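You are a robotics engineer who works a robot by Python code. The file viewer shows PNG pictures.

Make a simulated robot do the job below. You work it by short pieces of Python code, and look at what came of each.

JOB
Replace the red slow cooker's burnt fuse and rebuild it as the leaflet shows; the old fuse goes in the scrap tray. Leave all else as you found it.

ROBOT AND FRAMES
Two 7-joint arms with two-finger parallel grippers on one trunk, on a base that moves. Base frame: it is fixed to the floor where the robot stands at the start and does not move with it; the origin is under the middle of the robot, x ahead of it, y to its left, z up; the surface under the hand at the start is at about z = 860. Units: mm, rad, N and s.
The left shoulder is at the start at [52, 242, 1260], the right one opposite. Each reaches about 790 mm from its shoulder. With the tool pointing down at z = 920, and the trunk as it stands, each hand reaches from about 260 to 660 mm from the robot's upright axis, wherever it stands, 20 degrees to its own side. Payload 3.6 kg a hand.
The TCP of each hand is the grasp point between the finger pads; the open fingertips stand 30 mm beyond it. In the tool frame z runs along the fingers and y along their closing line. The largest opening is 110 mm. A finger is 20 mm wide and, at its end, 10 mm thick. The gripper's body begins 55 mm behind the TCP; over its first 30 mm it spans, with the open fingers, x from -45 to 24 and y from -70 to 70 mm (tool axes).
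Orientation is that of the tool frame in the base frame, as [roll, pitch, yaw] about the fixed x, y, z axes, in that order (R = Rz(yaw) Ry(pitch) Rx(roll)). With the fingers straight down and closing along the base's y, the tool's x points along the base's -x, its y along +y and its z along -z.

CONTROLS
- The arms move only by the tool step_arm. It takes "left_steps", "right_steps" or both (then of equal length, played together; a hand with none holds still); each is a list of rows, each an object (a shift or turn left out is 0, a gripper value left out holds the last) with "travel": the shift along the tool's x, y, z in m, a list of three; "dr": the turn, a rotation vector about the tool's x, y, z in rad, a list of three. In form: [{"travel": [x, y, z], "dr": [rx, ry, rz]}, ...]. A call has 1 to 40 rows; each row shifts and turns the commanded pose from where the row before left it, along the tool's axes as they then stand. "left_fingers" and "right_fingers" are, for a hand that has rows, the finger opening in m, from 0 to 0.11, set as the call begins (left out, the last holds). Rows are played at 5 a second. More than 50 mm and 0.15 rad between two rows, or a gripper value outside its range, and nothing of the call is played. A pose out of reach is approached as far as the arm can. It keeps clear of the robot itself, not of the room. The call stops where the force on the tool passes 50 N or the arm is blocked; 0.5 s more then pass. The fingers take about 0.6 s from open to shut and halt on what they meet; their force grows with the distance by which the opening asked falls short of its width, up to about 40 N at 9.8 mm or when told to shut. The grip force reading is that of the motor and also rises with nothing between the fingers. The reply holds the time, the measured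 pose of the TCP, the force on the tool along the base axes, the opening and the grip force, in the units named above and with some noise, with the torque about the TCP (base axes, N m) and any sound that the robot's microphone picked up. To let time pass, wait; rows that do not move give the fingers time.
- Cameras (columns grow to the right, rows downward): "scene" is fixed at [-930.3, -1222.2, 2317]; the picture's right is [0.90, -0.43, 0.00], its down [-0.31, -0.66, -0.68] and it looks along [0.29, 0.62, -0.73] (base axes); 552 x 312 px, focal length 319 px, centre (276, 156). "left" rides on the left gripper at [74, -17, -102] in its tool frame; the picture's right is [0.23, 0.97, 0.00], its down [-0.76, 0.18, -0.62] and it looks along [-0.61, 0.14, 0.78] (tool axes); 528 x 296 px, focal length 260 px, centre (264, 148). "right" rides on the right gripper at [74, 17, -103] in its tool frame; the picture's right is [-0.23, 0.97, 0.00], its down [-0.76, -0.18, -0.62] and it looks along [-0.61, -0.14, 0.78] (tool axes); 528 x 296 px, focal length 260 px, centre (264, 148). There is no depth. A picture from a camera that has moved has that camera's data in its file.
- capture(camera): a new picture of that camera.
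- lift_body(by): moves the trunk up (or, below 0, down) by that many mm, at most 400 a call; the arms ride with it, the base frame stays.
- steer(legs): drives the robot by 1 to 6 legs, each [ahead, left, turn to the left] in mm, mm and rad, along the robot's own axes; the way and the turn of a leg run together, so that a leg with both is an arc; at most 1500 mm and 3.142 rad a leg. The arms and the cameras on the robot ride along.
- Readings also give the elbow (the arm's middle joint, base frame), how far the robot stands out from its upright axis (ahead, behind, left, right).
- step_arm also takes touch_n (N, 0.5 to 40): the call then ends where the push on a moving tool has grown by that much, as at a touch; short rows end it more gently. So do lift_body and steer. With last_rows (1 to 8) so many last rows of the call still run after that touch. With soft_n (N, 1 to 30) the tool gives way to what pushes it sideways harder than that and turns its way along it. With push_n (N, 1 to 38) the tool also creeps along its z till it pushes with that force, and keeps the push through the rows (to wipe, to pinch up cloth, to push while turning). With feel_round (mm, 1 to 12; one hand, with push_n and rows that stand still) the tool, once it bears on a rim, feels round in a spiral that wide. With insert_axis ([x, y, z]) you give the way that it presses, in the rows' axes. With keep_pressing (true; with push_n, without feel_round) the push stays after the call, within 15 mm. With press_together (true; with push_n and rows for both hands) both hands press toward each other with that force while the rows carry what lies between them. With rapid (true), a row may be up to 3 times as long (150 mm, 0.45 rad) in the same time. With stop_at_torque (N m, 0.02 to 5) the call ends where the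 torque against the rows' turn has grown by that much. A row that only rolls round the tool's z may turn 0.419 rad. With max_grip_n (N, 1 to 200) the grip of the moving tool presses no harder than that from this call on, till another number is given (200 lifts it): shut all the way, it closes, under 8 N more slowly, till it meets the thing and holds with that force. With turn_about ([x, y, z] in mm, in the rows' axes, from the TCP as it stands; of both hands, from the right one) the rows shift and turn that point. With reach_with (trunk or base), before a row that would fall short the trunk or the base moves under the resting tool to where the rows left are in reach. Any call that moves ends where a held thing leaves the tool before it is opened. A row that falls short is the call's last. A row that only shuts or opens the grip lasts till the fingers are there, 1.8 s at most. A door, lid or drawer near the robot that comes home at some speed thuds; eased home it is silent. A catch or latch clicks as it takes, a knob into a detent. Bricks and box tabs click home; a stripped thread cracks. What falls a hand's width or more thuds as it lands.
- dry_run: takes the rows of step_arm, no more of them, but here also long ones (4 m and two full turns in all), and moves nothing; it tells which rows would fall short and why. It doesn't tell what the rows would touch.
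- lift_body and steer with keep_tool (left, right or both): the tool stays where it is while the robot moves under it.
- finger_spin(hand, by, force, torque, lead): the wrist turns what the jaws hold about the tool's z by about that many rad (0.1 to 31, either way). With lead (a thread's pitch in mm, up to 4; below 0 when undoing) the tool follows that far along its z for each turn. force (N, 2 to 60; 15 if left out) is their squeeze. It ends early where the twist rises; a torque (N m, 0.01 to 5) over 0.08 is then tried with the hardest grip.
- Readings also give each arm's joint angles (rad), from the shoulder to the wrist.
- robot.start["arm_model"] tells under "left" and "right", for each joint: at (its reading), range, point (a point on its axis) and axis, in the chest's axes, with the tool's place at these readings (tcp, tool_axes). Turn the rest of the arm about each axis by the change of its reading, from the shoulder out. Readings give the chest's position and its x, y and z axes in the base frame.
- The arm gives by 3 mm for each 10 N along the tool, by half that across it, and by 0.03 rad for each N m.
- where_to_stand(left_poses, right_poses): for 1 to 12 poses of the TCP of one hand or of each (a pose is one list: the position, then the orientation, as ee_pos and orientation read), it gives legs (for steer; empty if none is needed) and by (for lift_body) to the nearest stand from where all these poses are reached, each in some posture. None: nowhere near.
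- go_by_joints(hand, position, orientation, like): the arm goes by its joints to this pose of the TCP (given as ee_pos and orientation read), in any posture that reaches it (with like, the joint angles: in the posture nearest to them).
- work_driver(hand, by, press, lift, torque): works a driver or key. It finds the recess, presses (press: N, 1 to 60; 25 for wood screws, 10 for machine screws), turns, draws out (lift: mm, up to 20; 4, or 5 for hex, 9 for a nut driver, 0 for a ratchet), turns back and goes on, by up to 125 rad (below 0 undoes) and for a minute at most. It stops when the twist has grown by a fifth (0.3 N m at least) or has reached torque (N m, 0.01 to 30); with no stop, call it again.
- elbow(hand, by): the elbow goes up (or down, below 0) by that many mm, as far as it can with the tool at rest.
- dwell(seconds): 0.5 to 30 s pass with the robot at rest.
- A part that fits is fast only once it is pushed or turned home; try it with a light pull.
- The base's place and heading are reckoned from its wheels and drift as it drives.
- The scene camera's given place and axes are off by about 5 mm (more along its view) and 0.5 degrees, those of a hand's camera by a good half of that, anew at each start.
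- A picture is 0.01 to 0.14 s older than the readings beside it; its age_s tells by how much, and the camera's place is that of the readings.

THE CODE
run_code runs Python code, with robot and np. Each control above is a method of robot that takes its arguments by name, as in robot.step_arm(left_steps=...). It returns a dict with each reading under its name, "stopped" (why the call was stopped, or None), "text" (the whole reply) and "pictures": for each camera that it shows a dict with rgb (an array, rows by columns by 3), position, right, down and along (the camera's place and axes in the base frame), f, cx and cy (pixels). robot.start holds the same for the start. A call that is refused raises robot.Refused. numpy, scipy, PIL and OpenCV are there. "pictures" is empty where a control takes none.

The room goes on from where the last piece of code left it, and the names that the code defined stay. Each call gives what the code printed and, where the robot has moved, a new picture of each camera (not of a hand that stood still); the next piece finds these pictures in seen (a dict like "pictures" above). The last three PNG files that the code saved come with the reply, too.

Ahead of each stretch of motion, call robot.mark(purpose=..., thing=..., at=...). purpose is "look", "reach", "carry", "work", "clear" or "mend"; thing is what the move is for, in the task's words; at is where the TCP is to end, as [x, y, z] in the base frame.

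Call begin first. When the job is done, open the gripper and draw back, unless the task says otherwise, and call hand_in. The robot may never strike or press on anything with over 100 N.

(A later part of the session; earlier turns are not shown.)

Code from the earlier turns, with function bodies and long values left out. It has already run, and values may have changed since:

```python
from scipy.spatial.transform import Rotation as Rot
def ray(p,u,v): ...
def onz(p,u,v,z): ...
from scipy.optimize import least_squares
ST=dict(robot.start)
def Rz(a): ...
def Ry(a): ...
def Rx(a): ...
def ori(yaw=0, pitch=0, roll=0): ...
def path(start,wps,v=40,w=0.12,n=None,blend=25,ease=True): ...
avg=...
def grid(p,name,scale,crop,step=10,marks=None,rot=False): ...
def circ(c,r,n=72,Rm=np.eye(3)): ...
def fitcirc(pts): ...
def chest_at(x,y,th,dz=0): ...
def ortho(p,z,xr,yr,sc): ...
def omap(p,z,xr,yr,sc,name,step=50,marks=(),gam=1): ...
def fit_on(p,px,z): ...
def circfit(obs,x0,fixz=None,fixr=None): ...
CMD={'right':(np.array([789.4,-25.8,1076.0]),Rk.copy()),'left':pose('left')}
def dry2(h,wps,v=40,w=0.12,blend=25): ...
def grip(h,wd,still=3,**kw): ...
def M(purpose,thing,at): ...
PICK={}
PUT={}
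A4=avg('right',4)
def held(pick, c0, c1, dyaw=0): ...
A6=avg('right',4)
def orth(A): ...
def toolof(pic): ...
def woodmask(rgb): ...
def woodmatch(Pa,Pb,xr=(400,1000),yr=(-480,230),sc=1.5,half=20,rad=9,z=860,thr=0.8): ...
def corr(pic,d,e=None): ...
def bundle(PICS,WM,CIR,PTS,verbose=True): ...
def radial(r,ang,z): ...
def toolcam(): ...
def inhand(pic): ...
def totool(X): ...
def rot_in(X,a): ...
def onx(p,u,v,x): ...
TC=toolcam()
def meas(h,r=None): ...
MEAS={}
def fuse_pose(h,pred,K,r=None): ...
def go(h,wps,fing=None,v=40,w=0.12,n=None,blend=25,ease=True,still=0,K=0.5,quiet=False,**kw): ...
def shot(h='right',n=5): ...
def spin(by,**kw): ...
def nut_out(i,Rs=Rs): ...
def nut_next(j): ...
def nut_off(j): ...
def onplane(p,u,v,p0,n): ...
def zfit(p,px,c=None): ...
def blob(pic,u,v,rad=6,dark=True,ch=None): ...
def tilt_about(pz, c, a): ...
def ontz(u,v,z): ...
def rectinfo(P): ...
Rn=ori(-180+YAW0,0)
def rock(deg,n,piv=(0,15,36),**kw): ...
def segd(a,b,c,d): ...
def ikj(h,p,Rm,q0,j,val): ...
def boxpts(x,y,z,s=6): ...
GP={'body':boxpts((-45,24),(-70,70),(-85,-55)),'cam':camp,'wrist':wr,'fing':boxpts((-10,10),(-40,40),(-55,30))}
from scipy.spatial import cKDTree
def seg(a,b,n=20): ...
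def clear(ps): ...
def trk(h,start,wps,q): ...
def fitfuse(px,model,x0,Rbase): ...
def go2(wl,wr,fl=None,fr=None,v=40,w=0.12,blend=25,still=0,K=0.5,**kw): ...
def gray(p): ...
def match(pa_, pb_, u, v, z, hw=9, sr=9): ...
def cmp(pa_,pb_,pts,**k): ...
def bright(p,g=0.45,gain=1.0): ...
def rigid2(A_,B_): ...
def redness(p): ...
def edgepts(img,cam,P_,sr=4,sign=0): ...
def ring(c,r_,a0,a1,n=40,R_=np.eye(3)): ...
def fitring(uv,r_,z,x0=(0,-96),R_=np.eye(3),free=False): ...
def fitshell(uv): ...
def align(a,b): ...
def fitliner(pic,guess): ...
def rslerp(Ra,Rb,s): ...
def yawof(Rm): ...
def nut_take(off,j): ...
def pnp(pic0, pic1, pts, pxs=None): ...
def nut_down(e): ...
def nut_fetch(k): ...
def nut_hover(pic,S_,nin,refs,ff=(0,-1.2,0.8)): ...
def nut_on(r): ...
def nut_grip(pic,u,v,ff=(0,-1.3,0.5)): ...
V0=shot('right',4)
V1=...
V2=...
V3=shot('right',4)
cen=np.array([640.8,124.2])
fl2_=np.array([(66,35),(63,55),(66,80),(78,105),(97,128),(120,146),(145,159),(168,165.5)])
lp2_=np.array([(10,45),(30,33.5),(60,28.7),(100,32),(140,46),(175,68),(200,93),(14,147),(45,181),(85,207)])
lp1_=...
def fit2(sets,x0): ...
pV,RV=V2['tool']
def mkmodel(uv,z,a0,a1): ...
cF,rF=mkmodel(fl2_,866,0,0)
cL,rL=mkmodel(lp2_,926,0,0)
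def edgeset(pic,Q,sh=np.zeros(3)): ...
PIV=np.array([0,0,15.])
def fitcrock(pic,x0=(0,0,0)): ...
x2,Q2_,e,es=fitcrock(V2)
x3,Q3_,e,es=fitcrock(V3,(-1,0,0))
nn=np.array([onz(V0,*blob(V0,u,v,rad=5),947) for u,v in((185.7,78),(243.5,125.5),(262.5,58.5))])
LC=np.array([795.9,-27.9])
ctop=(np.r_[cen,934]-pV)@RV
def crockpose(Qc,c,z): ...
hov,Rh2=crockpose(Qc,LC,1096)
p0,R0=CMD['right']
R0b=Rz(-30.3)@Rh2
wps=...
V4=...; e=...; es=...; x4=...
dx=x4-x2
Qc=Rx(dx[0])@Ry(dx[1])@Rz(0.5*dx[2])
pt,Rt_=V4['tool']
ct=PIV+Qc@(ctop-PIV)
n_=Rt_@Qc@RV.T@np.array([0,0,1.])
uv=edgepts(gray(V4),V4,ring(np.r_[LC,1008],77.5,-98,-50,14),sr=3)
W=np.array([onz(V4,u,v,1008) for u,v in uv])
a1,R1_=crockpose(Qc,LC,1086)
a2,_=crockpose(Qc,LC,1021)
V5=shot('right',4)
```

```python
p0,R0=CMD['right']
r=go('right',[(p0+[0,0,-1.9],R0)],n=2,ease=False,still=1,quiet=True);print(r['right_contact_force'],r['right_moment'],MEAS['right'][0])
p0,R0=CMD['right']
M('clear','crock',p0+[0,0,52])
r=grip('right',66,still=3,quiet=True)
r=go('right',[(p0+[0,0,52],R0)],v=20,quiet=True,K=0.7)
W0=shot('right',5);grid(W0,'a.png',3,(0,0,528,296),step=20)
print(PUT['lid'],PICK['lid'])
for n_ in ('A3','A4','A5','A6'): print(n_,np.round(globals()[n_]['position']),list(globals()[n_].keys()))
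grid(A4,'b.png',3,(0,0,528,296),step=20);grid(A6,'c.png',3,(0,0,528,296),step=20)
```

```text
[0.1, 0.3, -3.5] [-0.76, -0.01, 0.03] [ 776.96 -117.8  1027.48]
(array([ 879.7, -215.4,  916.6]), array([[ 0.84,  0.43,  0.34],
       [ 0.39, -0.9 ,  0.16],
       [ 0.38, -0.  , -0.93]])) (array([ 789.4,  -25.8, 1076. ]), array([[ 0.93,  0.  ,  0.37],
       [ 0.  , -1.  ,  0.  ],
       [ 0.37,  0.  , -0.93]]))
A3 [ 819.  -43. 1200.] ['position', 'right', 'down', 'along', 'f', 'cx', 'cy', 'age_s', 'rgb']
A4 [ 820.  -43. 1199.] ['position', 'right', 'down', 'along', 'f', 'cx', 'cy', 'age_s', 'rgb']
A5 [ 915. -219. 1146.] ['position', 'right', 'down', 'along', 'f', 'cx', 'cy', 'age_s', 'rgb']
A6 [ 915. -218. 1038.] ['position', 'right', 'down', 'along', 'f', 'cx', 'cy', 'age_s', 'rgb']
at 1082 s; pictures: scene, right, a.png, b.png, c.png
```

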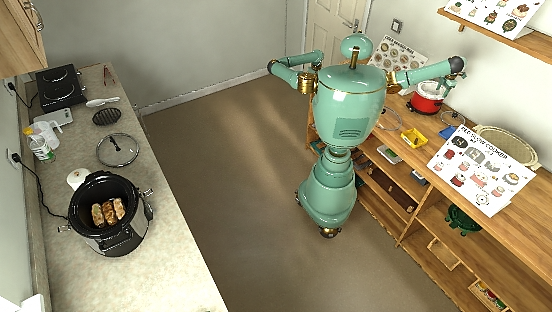

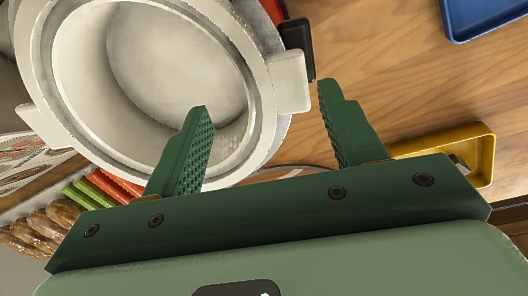

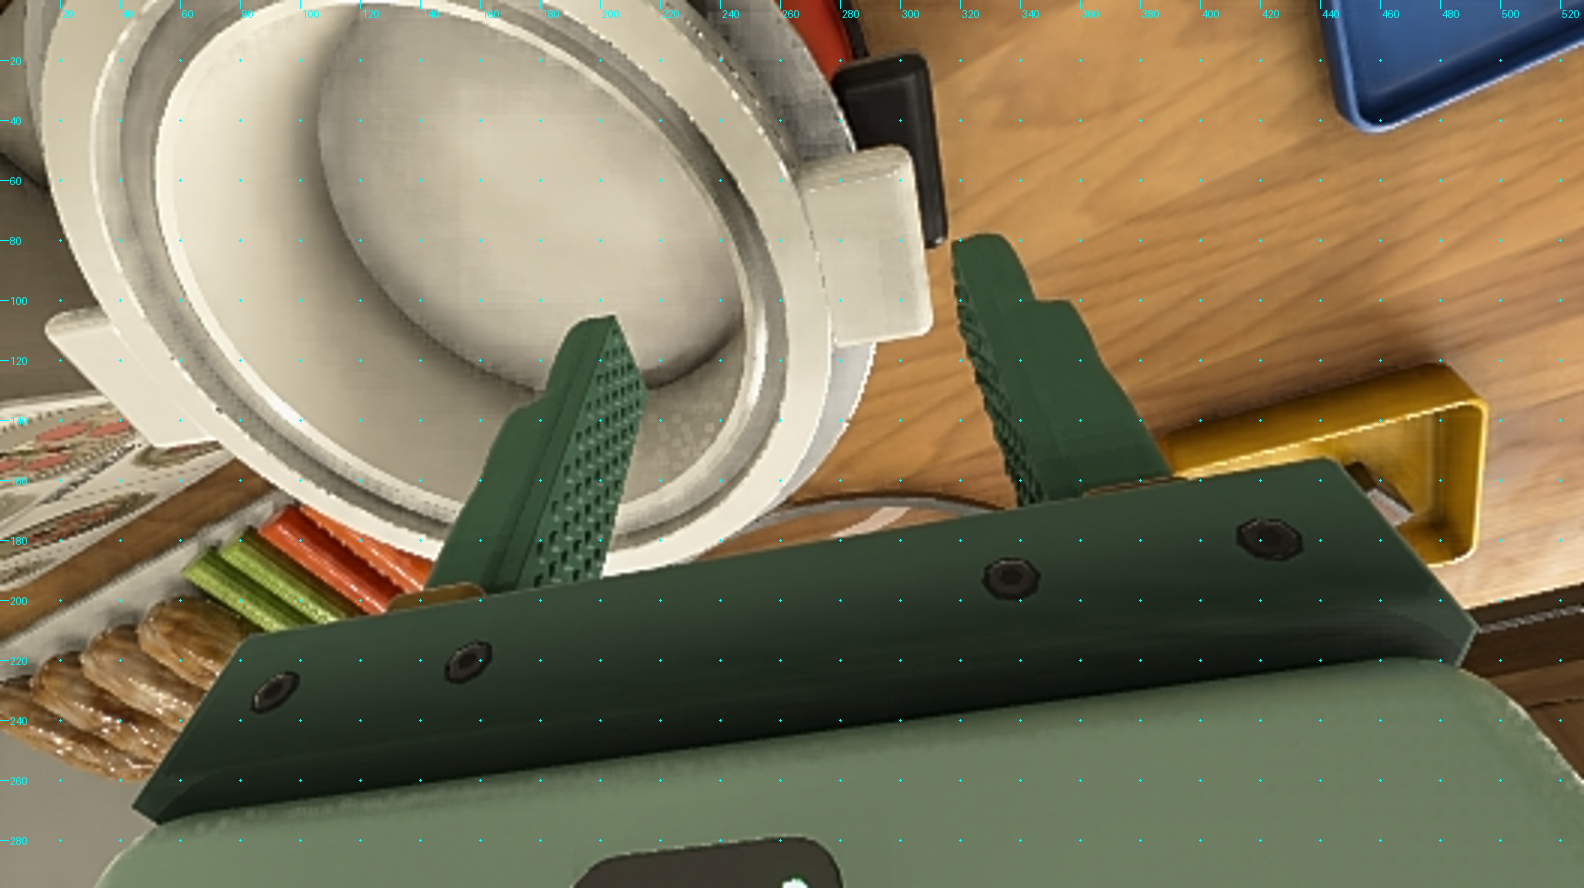

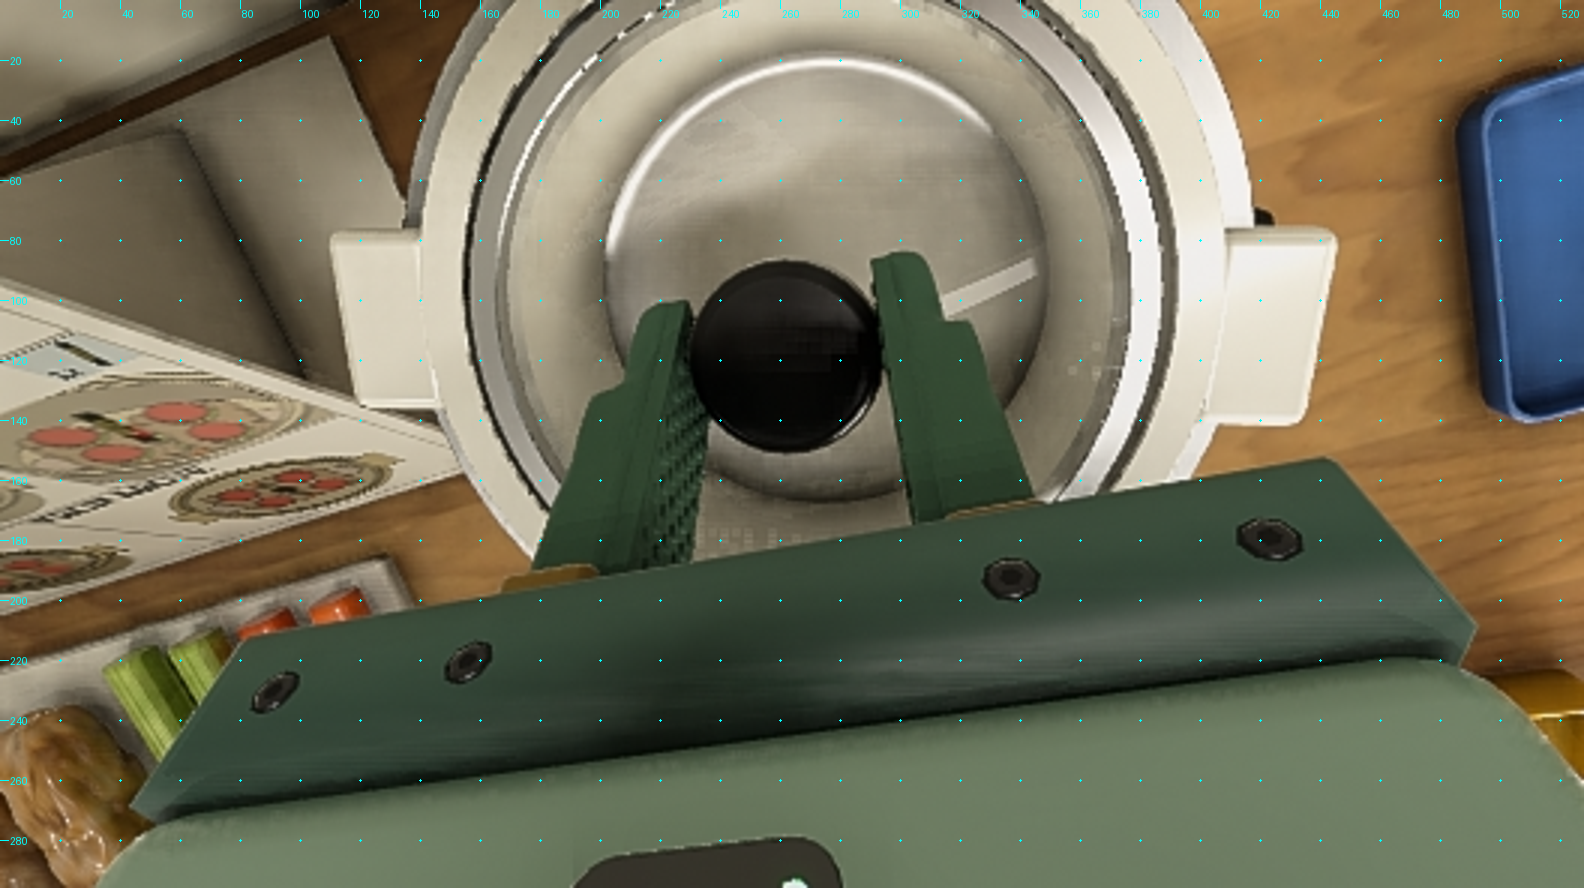

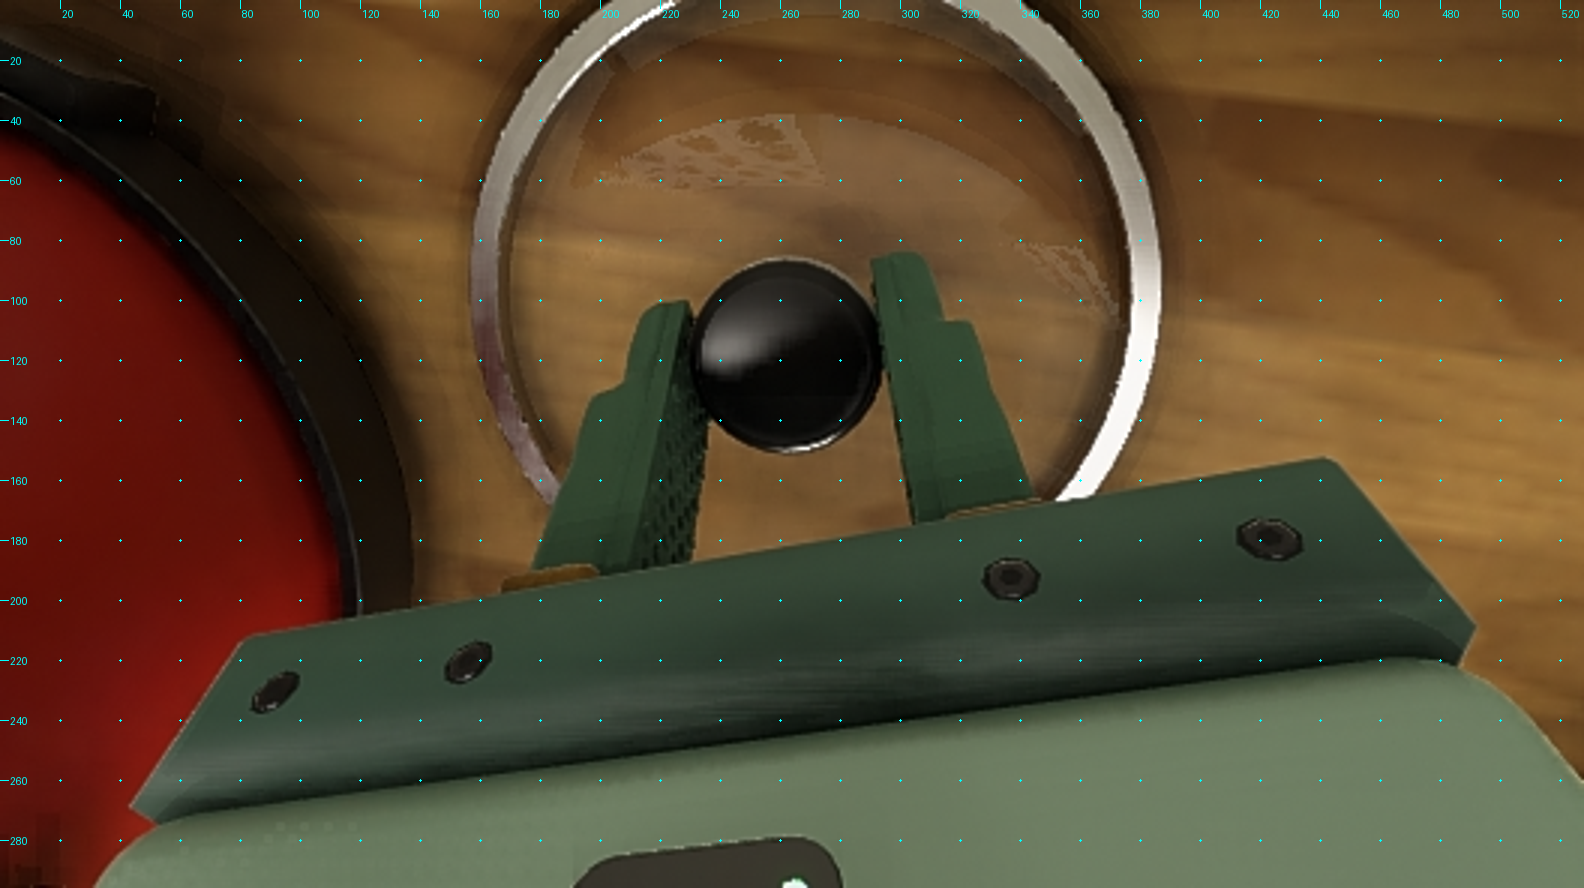

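```python
g=gray(W0)
lipW=np.array([(75,23),(61,45),(58,70),(70,105),(95,138),(130,165),(215,167),(240,145),(248,118),(243,88),(225,58),(195,30),(160,11),(125,3)])
def fit1(pic,uv,z,x0):
    W=np.array([onz(pic,u,v,z) for u,v in uv]);s=least_squares(lambda x:np.linalg.norm(W[:,:2]-x[:2],axis=1)-x[2],x0,loss='soft_l1',f_scale=.5);return s.x,np.round(s.fun,1)
print('now',fit1(W0,lipW,1018,[796,-28,70]));print('on counter',fit1(V1,lp1_,926,[640,124,70]))
pl_,Rl_=PUT['lid']
OB={'cooker':np.array([[796+106*np.cos(t),-28+106*np.sin(t),z] for t in np.linspace(0,2*np.pi,200) for z in (880,900,920,940,960,980,1008)]+[[796+92*np.cos(t),-28+92*np.sin(t),1026] for t in np.linspace(0,2*np.pi,200)]),
 'handles':np.vstack([seg([796,-150,z],[750,-141,z]) for z in (964,978)]+[seg([793,-143,z],[753,-135,z]) for z in (1012,1022)]),
 'wall':np.array([[965-0.085*y,y,z] for y in np.arange(-400,100,6) for z in np.arange(860,1300,6)]),
 'dish':np.vstack([seg([778,-405,z],[841,-402,z]) for z in (985,995)])}
OT={k:cKDTree(v_) for k,v_ in OB.items()}
GP['fing']=boxpts((-10,10),(-50,50),(-55,30))
wl=[(np.array([815,-175,1088.]),ori(-175,-12,2)),(pl_+[-22,-14,125],Rl_),(pl_+[-8,-4,36],Rl_)]
print(clear(path(CMD['right'],wl+[(pl_,Rl_)],v=6,w=0.03,blend=18)),dry2('right',wl+[(pl_,Rl_)]))
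```

```text
now (array([792.51, -27.54,  70.89]), array([-0.5, -0.5, -0.1, -0.5,  0.9,  5.4, -0.6, -0.4,  0.1,  0.4, -0.1, -0.1,  0.5,  1.2]))
on counter (array([641.15, 125.56,  70.52]), array([ 0.1, -0.6,  0.3,  0.8, -1.8, -0.4,  4.1,  0.2, -0.1, -0.3, -1. ,  0.2,  0.7]))
{('body', 'cooker'): (np.float64(29.5), 919), ('body', 'handles'): (np.float64(25.0), 917), ('cam', 'wall'): (np.float64(39.6), 917), ('fing', 'cooker'): (np.float64(21.2), 1077), ('fing', 'handles'): (np.float64(23.2), 1077)} True
at 1082 s; pictures: scene
```

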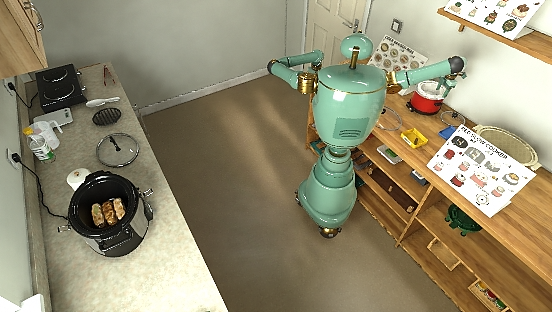

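```python
M('reach','lid knob',pl_)
r=go('right',wl,fing=60,v=32,w=0.1,blend=18,K=0.7,still=2)
X1=shot('right',4);grid(X1,'a.png',3,(0,0,528,296),step=20)
print(ST['right_elbow'],ST['right_joint angles'])
```

```text
t 1084.9 stopped: None
  right [869.7, -224.0, 952.1] [-3.138, -0.386, 0.438] F [-0.7, 0.3, 0.8] M [-0.01, 0.0, 0.0] w 59.7 g 0.0
   right joints allow a turn about the tool's z of: [4.712, -2.618]
   meas [ 869.3  -224.26  952.33] off cmd [-2.4  -4.86 -0.27] [-0.01  0.    0.1 ]
[568.0, -291.2, 1292.2] [0.986, 1.861, -1.759, 1.196, -0.998, 0.614, -0.456]
at 1085 s; pictures: scene, right, a.png
```

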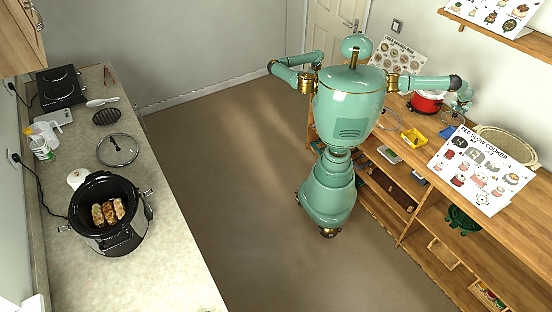

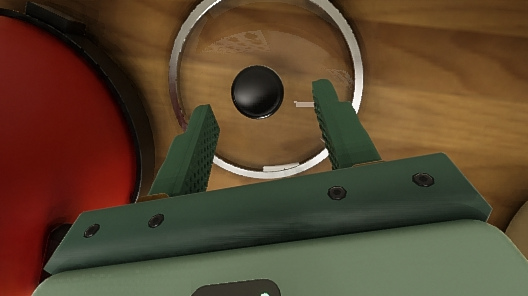

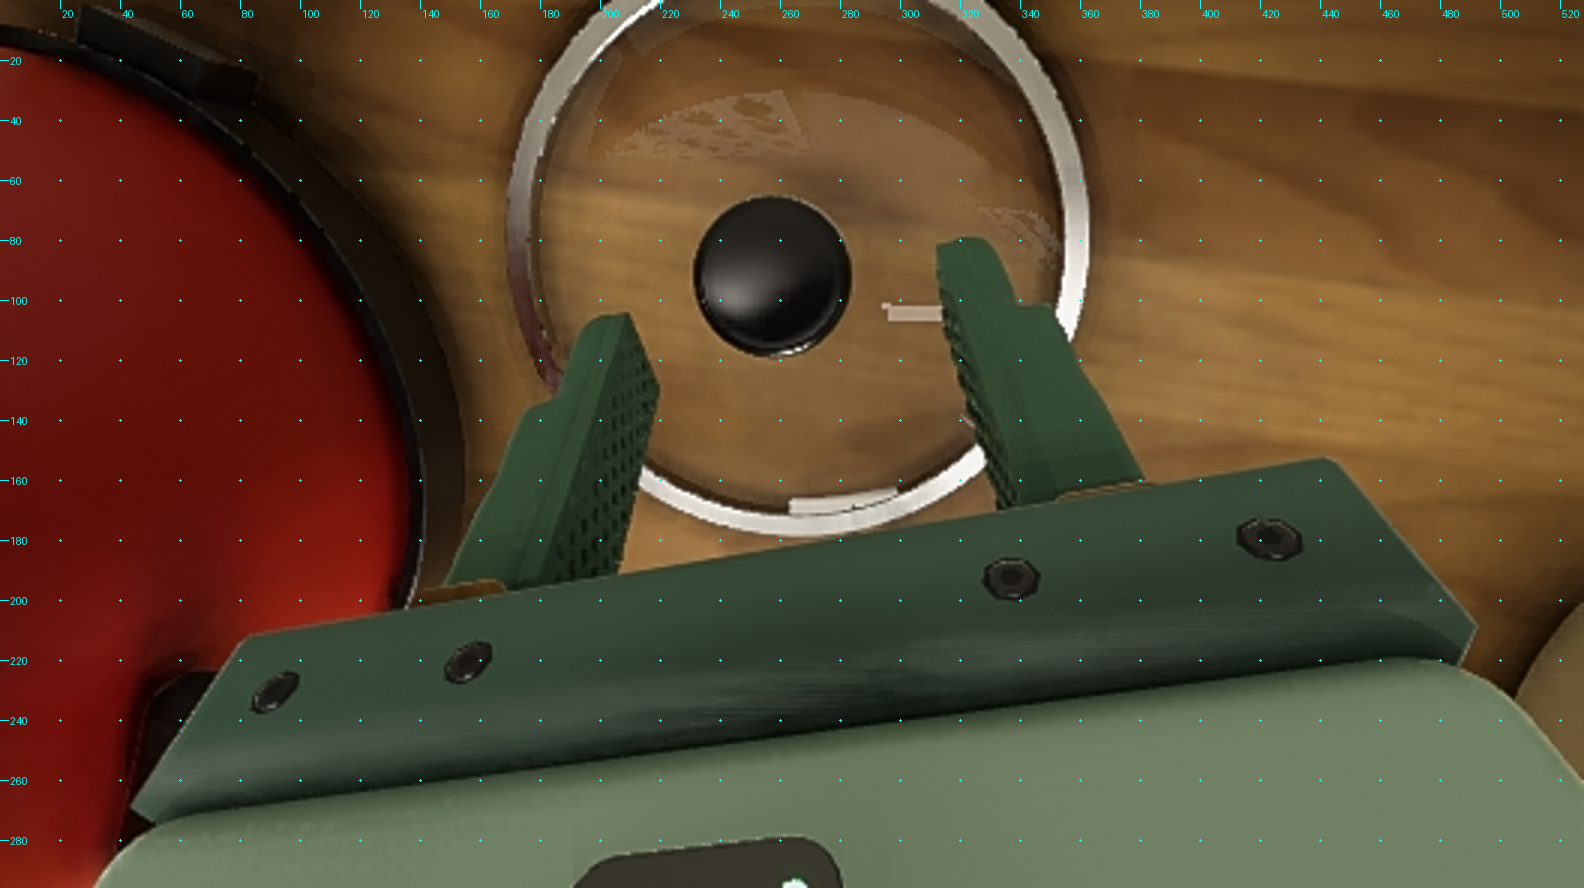

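```python
K_=onz(X1,257.3,91.8,902);
o_,d_=ray(TC,262.2,118.5);o_w,d_w=Rl_@o_,Rl_@d_;kin=o_w+d_w*((902-916.6)-o_w[2])/d_w[2];print(K_,kin,Rl_.T@kin)
tg=K_-kin;print(tg,pl_)
CMD['right']=MEAS['right']
r=go('right',[(tg+[-2,-1,16],Rl_),(tg,Rl_)],v=7,blend=5,touch_n=4,still=1)
X2=shot('right',3)
if not r['bad']:
    r=grip('right',0,still=6,max_grip_n=30)
    X3=shot('right',4);grid(X3,'a.png',3,(0,0,528,296),step=20)
```

```text
[ 885.37 -212.06  902.  ] [  6.15   2.99 -14.6 ] [ 0.84 -0.03 16.1 ]
[ 879.22 -215.05  916.6 ] [ 879.7 -215.4  916.6]
t 1087.1 stopped: None
  right [880.7, -210.3, 917.3] [-3.138, -0.386, 0.438] F [0.0, -0.3, -0.4] M [-0.02, -0.01, 0.0] w 59.7 g 0.0
   right joints allow a turn about the tool's z of: [3.665, -2.618]
   meas [ 880.31 -210.7   917.41] off cmd [1.09 4.35 0.81] [-0.06  0.02  0.12]
t 1089.7 stopped: None
  right [880.6, -210.4, 917.0] [-3.141, -0.385, 0.438] F [-0.8, -0.1, 0.4] M [0.02, -0.04, 0.0] w 35.0 g 26.8
   right joints allow a turn about the tool's z of: [3.665, -2.618]
   meas [ 880.96 -210.74  916.78] off cmd [ 1.2   2.13 -0.23] [-0.21 -0.12 -0.02]
at 1090 s; pictures: scene, right, a.png
```

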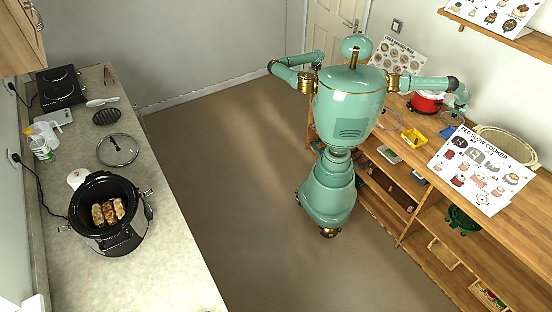

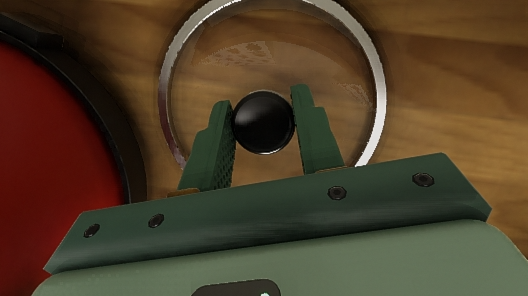

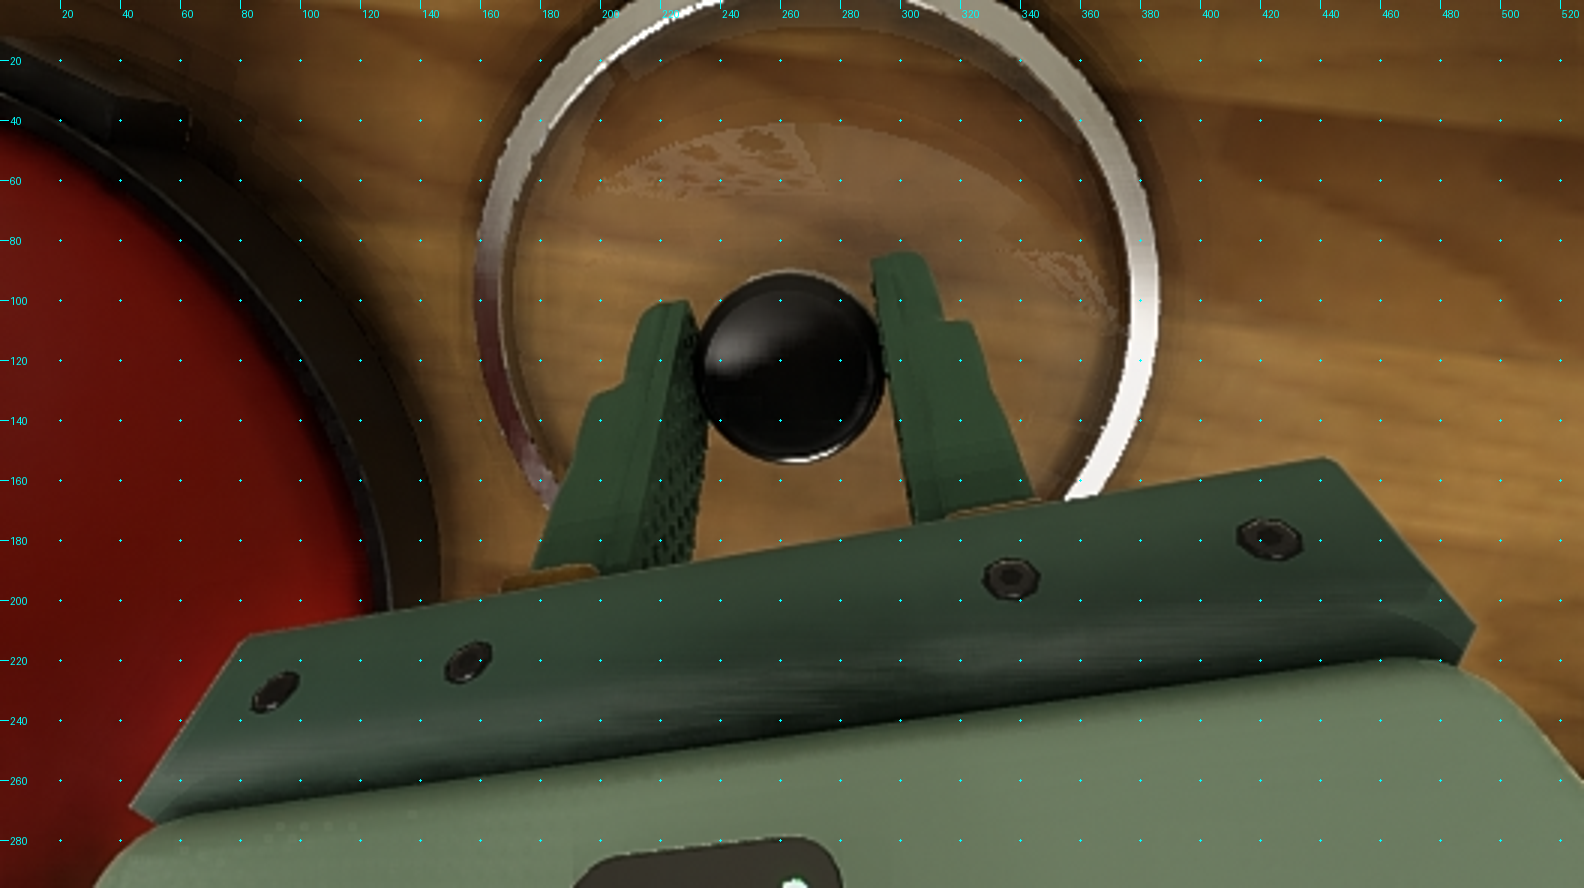

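```python
p0,R0=CMD['right']
KL=onz(X3,263.5,122,902);kt=(KL-X3['tool'][0])@X3['tool'][1];print(KL,kt)
Rk_=ori(-180,-22);CC=np.array([795.0,-27.8])
hov=np.r_[CC,902+159.4+17]-Rk_@kt;print(hov)
wps=[(p0+[0,-4,40],R0),(p0+[-6,-5,170],R0),(p0+[-20,20,200],ori(-160,-22)),(np.r_[hov[:2],1118],Rk_),(hov,Rk_)]
if dry2('right',wps,v=26,w=0.08,blend=14):
    M('carry','lid onto the crock',hov-[0,0,17])
    r=go('right',wps,v=26,w=0.08,blend=14,K=0.7,still=3)
    X4=shot('right',5);grid(X4,'a.png',3,(0,0,528,296),step=20)
```

```text
[ 885.32 -208.96  902.  ] [-1.18  0.24 15.47]
[ 790.3   -27.56 1093.18]
t 1094.0 stopped: None
  right [790.6, -26.6, 1091.5] [3.135, -0.382, 0.0] F [-0.8, -0.1, -3.2] M [0.0, 0.02, -0.01] w 35.0 g 27.3
   right joints allow a turn about the tool's z of: [2.094, -4.014]
   meas [ 792.44  -26.73 1091.15] off cmd [ 2.14  0.83 -2.03] [-0.36 -0.1   0.02]
at 1094 s; pictures: scene, right, a.png
```

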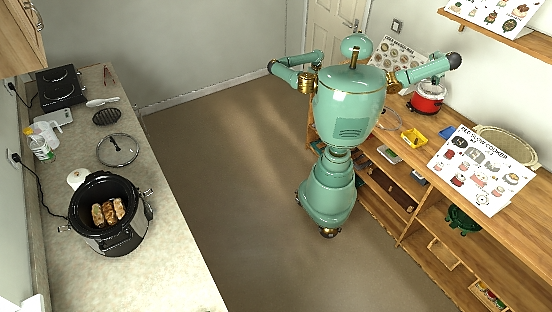

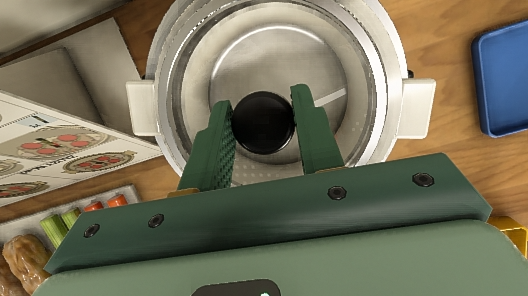

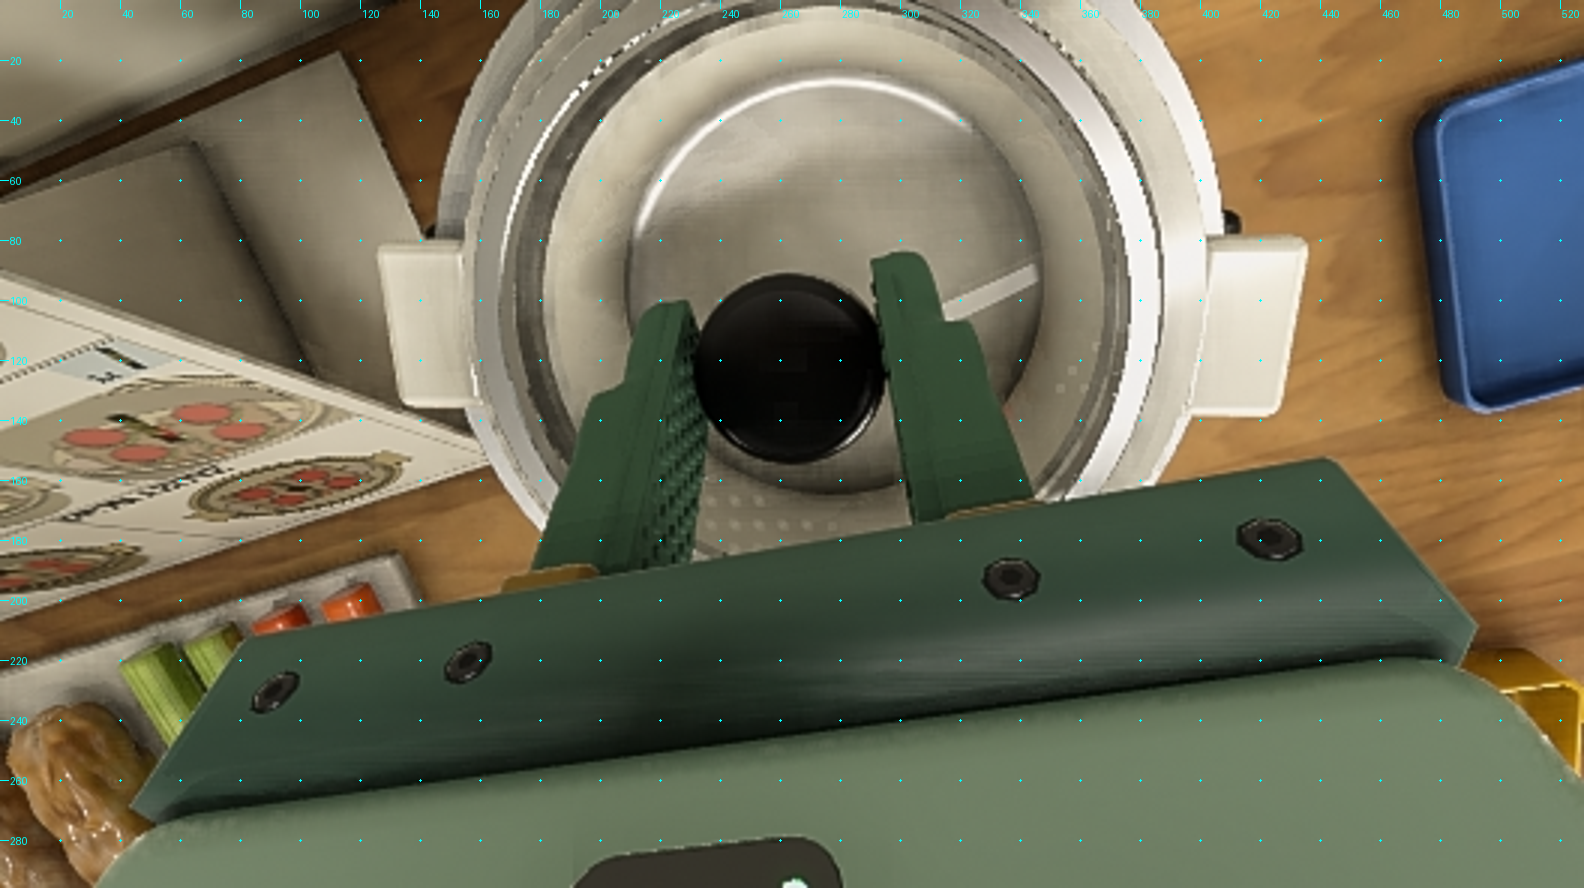

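```python
hc=np.array([onz(X4,u,v,1022) for u,v in((126,81),(133,135),(435.7,79),(426,138.3))]);print(hc,hc.mean(0),np.linalg.norm(hc[:2].mean(0)-hc[2:].mean(0)))
d_=hc[:2].mean(0)-hc[2:].mean(0);print('handle line',np.degrees(np.arctan2(d_[1],d_[0]))-90)
# lid ring from the picture on the counter
uv=edgepts(gray(X3),X3,np.vstack([ring(np.r_[KL[:2],864],77,45,135,14),ring(np.r_[KL[:2],864],77,-110,-15,14)]),sr=3)
uvc=np.array([(214,0),(183,29),(165,60),(158,95),(163,130),(178,162),(325,0),(352,22),(375,55),(385.7,95),(381,133),(367,163)])
x_,res=fit1(X3,uvc,864,[885,-209,77]);print('ring on counter',x_,res)
lt=(np.r_[x_[:2],864]-X3['tool'][0])@X3['tool'][1]
pt,Rt_=X4['tool'];LW=pt+Rt_@lt;print('lid centre now',LW,'axis',np.degrees((Rt_@X3['tool'][1].T)[:2,2]))
# flange outer edge
x_,res=fit1(X4,np.array([(170,0),(153,35),(146,70),(378,0),(397,32),(406.5,70),(397,145),(388,165),(160,146),(178,175)]),1008,[796,-28,106]);print('flange',x_,res)
grid(X4,'a.png',4,(110,0,450,200),step=20,marks=[ring(LW,77.5,0,360,72),ring(np.r_[hc.mean(0)[:2],1026],82,0,360,72)])
```

```text
[[ 840.2    76.96 1022.  ]
 [ 798.51   87.09 1022.  ]
 [ 793.15 -145.86 1022.  ]
 [ 750.97 -137.47 1022.  ]] [ 795.71  -29.82 1022.  ] 228.6346563728068
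handle line -11.937773231068718
ring on counter [ 883.38 -209.05   79.18] [ 0.8 -0.1  0.3  0.4 -0.3 -0.7 -0.2 -0.9 -0.4  0.4  0.3  0.2]
lid centre now [ 795.26  -26.53 1038.36] axis [0.1  0.32]
flange [797.04 -28.03 106.  ] [ 3.1  1.3 -0.2 -0.3 -0.6 -1.1  1.3  3.3 -1.3 -0.2]
at 1094 s; pictures: a.png
```

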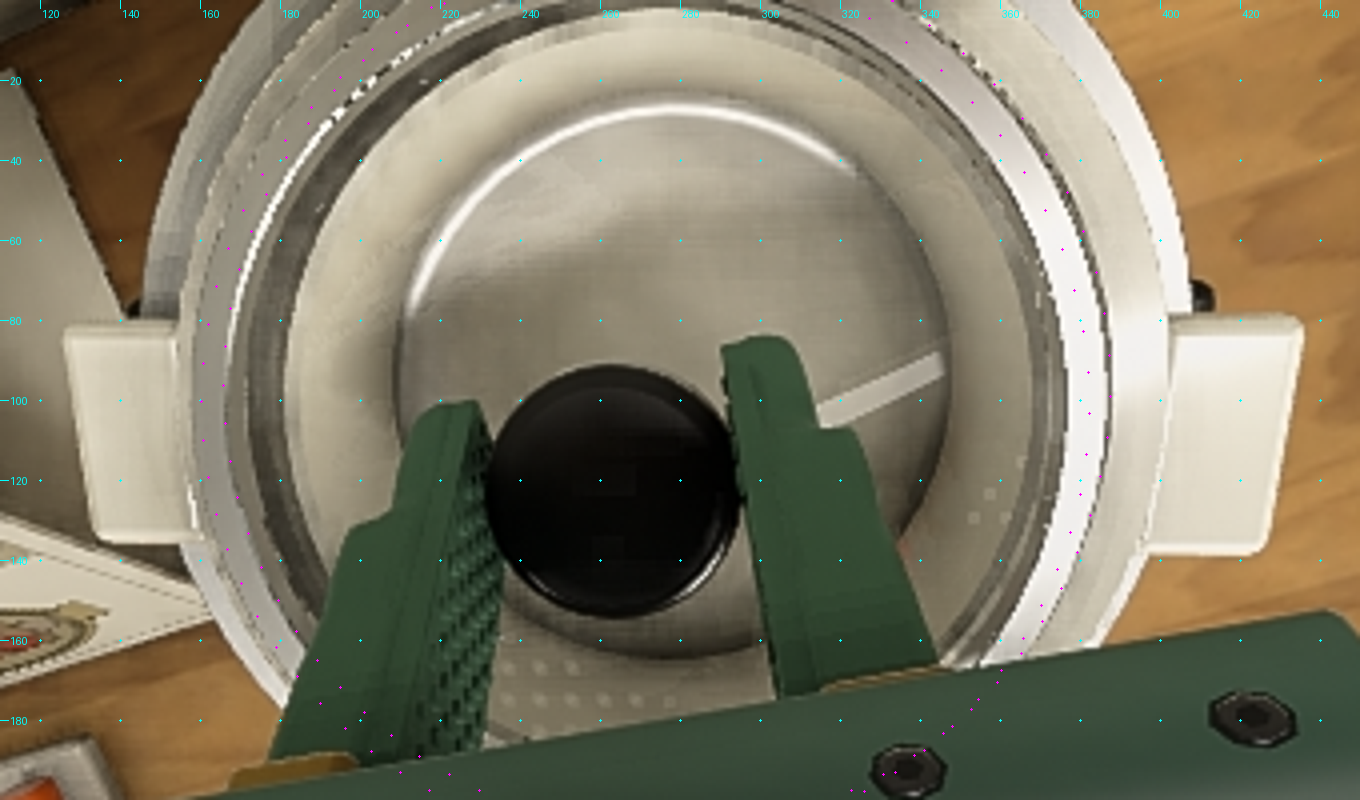

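```python
p0,R0=MEAS['right'];CMD['right']=MEAS['right']
a1=p0+[-0.3,-3.3,-4.5]
r=go('right',[(a1,R0)],n=3,ease=False,still=2,touch_n=3)
X5=shot('right',4)
o=cmp(X4,X5,[(128,84,1022),(134,132,1022),(433,82,1022),(425,135,1022)],hw=7,sr=6);sh=np.mean([Y-X for X,Y,c in o if c>0.85],0)
pt,Rt_=X5['tool'];e=(hc.mean(0)+sh-(pt+Rt_@lt+[0.8,0,0]))[:2];print('crock minus lid',e)
if not r['bad'] and np.linalg.norm(e)<2.5:
    CMD['right']=MEAS['right'];p0=MEAS['right'][0]
    r=go('right',[(np.r_[p0[:2]+0.7*e,p0[2]-2],R0),(np.r_[p0[:2]+0.7*e,1072],R0)],v=2,blend=0,ease=False,touch_n=4)
    X6=shot('right',4);grid(X6,'a.png',3,(0,0,528,296),step=20)
```

```text
t 1095.2 stopped: None
  right [790.9, -29.8, 1088.7] [3.135, -0.382, 0.0] F [-0.1, 0.3, -2.9] M [-0.01, 0.04, 0.03] w 35.0 g 26.8
   right joints allow a turn about the tool's z of: [2.094, -4.014]
   meas [ 791.15  -29.98 1087.89] off cmd [-0.99  0.05  1.24] [ 0.    0.01 -0.04]
   (128, 84, 1022) [837.73  76.21] shift [-0.62  0.68] 0.99
   (134, 132, 1022) [800.73  85.33] shift [-0.51  0.65] 0.95
   (433, 82, 1022) [ 791.46 -144.01] shift [-0.62  0.36] 0.99
   (425, 135, 1022) [ 753.68 -136.89] shift [-0.74  0.21] 0.99
crock minus lid [0.31 0.44]
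t 1097.1 stopped: stopped in row 7 (right hand): the force on the tool changed by as much as was asked; the commanded pose now lies on the row's line, as far along as the tool got
  right [791.8, -28.1, 1076.9] [3.135, -0.382, 0.0] F [-0.6, 0.0, -2.8] M [0.01, 0.03, 0.03] w 35.0 g 26.2
   right joints allow a turn about the tool's z of: [2.094, -4.014] | stopped in row 7 (right hand): the force on the tool changed by as much as was asked; the commanded pose now lies on the row's line, as far along as the tool got
   meas [ 791.82  -27.62 1076.72] off cmd [0.46 2.05 4.72] [-0.03 -0.05 -0.03]
at 1097 s; pictures: scene, right, a.png
```

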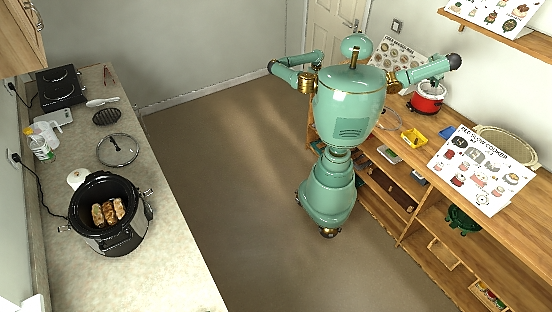

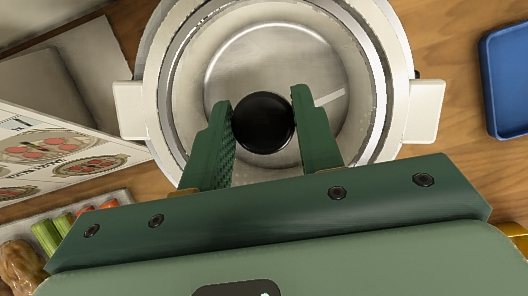

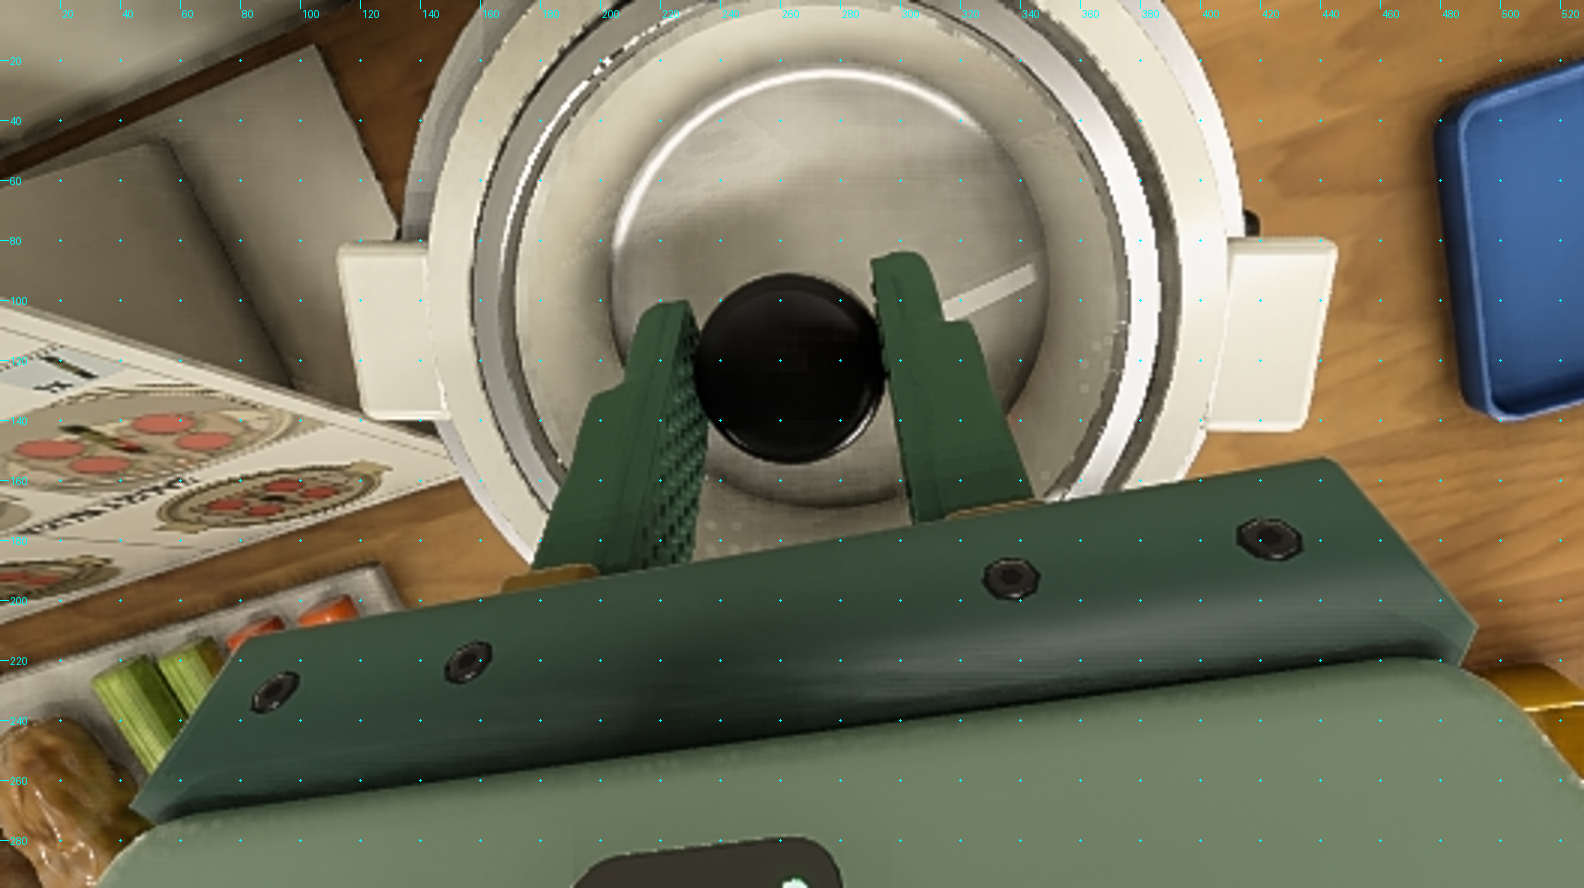

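```python
p0,R0=CMD['right']
r=go('right',[(p0+[0,-1.0,-1.3],R0)],n=1,still=2,quiet=True);print(r['right_contact_force'],r['right_moment'],MEAS['right'][0])
p0,R0=CMD['right']
end=np.array([690,-70,1170.])
M('clear','lid',end)
r=grip('right',70,still=4,quiet=True);print(r['right_grip_width'])
r=go('right',[(p0-R0[:,2]*45,R0)],v=15,quiet=True)
Y1=shot('right',5)
wps=[(end,ori(-180,-22))]
if not r['bad'] and dry2('right',wps):
    r=go('right',wps,v=28,still=2)
Y2=shot('right',5)
grid(Y1,'a.png',3,(0,0,528,296),step=20);grid(Y2,'b.png',3,(0,0,528,296),step=20)
s=avg('scene',6);grid(s,'c.png',7,(350,30,552,225),step=20)
```

```text
[-0.5, 0.4, 0.5] [0.14, -0.02, 0.0] [ 790.89  -27.9  1075.95]
69.9
t 1102.1 stopped: None
  right [688.9, -68.4, 1168.3] [3.138, -0.384, 0.001] F [-0.5, -1.1, -0.9] M [0.02, 0.0, 0.02] w 69.9 g 0.1
   right joints allow a turn about the tool's z of: [2.094, -4.014]
   meas [ 688.46  -68.43 1168.86] off cmd [-1.54  1.57 -1.14] [-0.19 -0.01 -0.  ]
at 1102 s; pictures: scene, right, a.png, b.png, c.png
```

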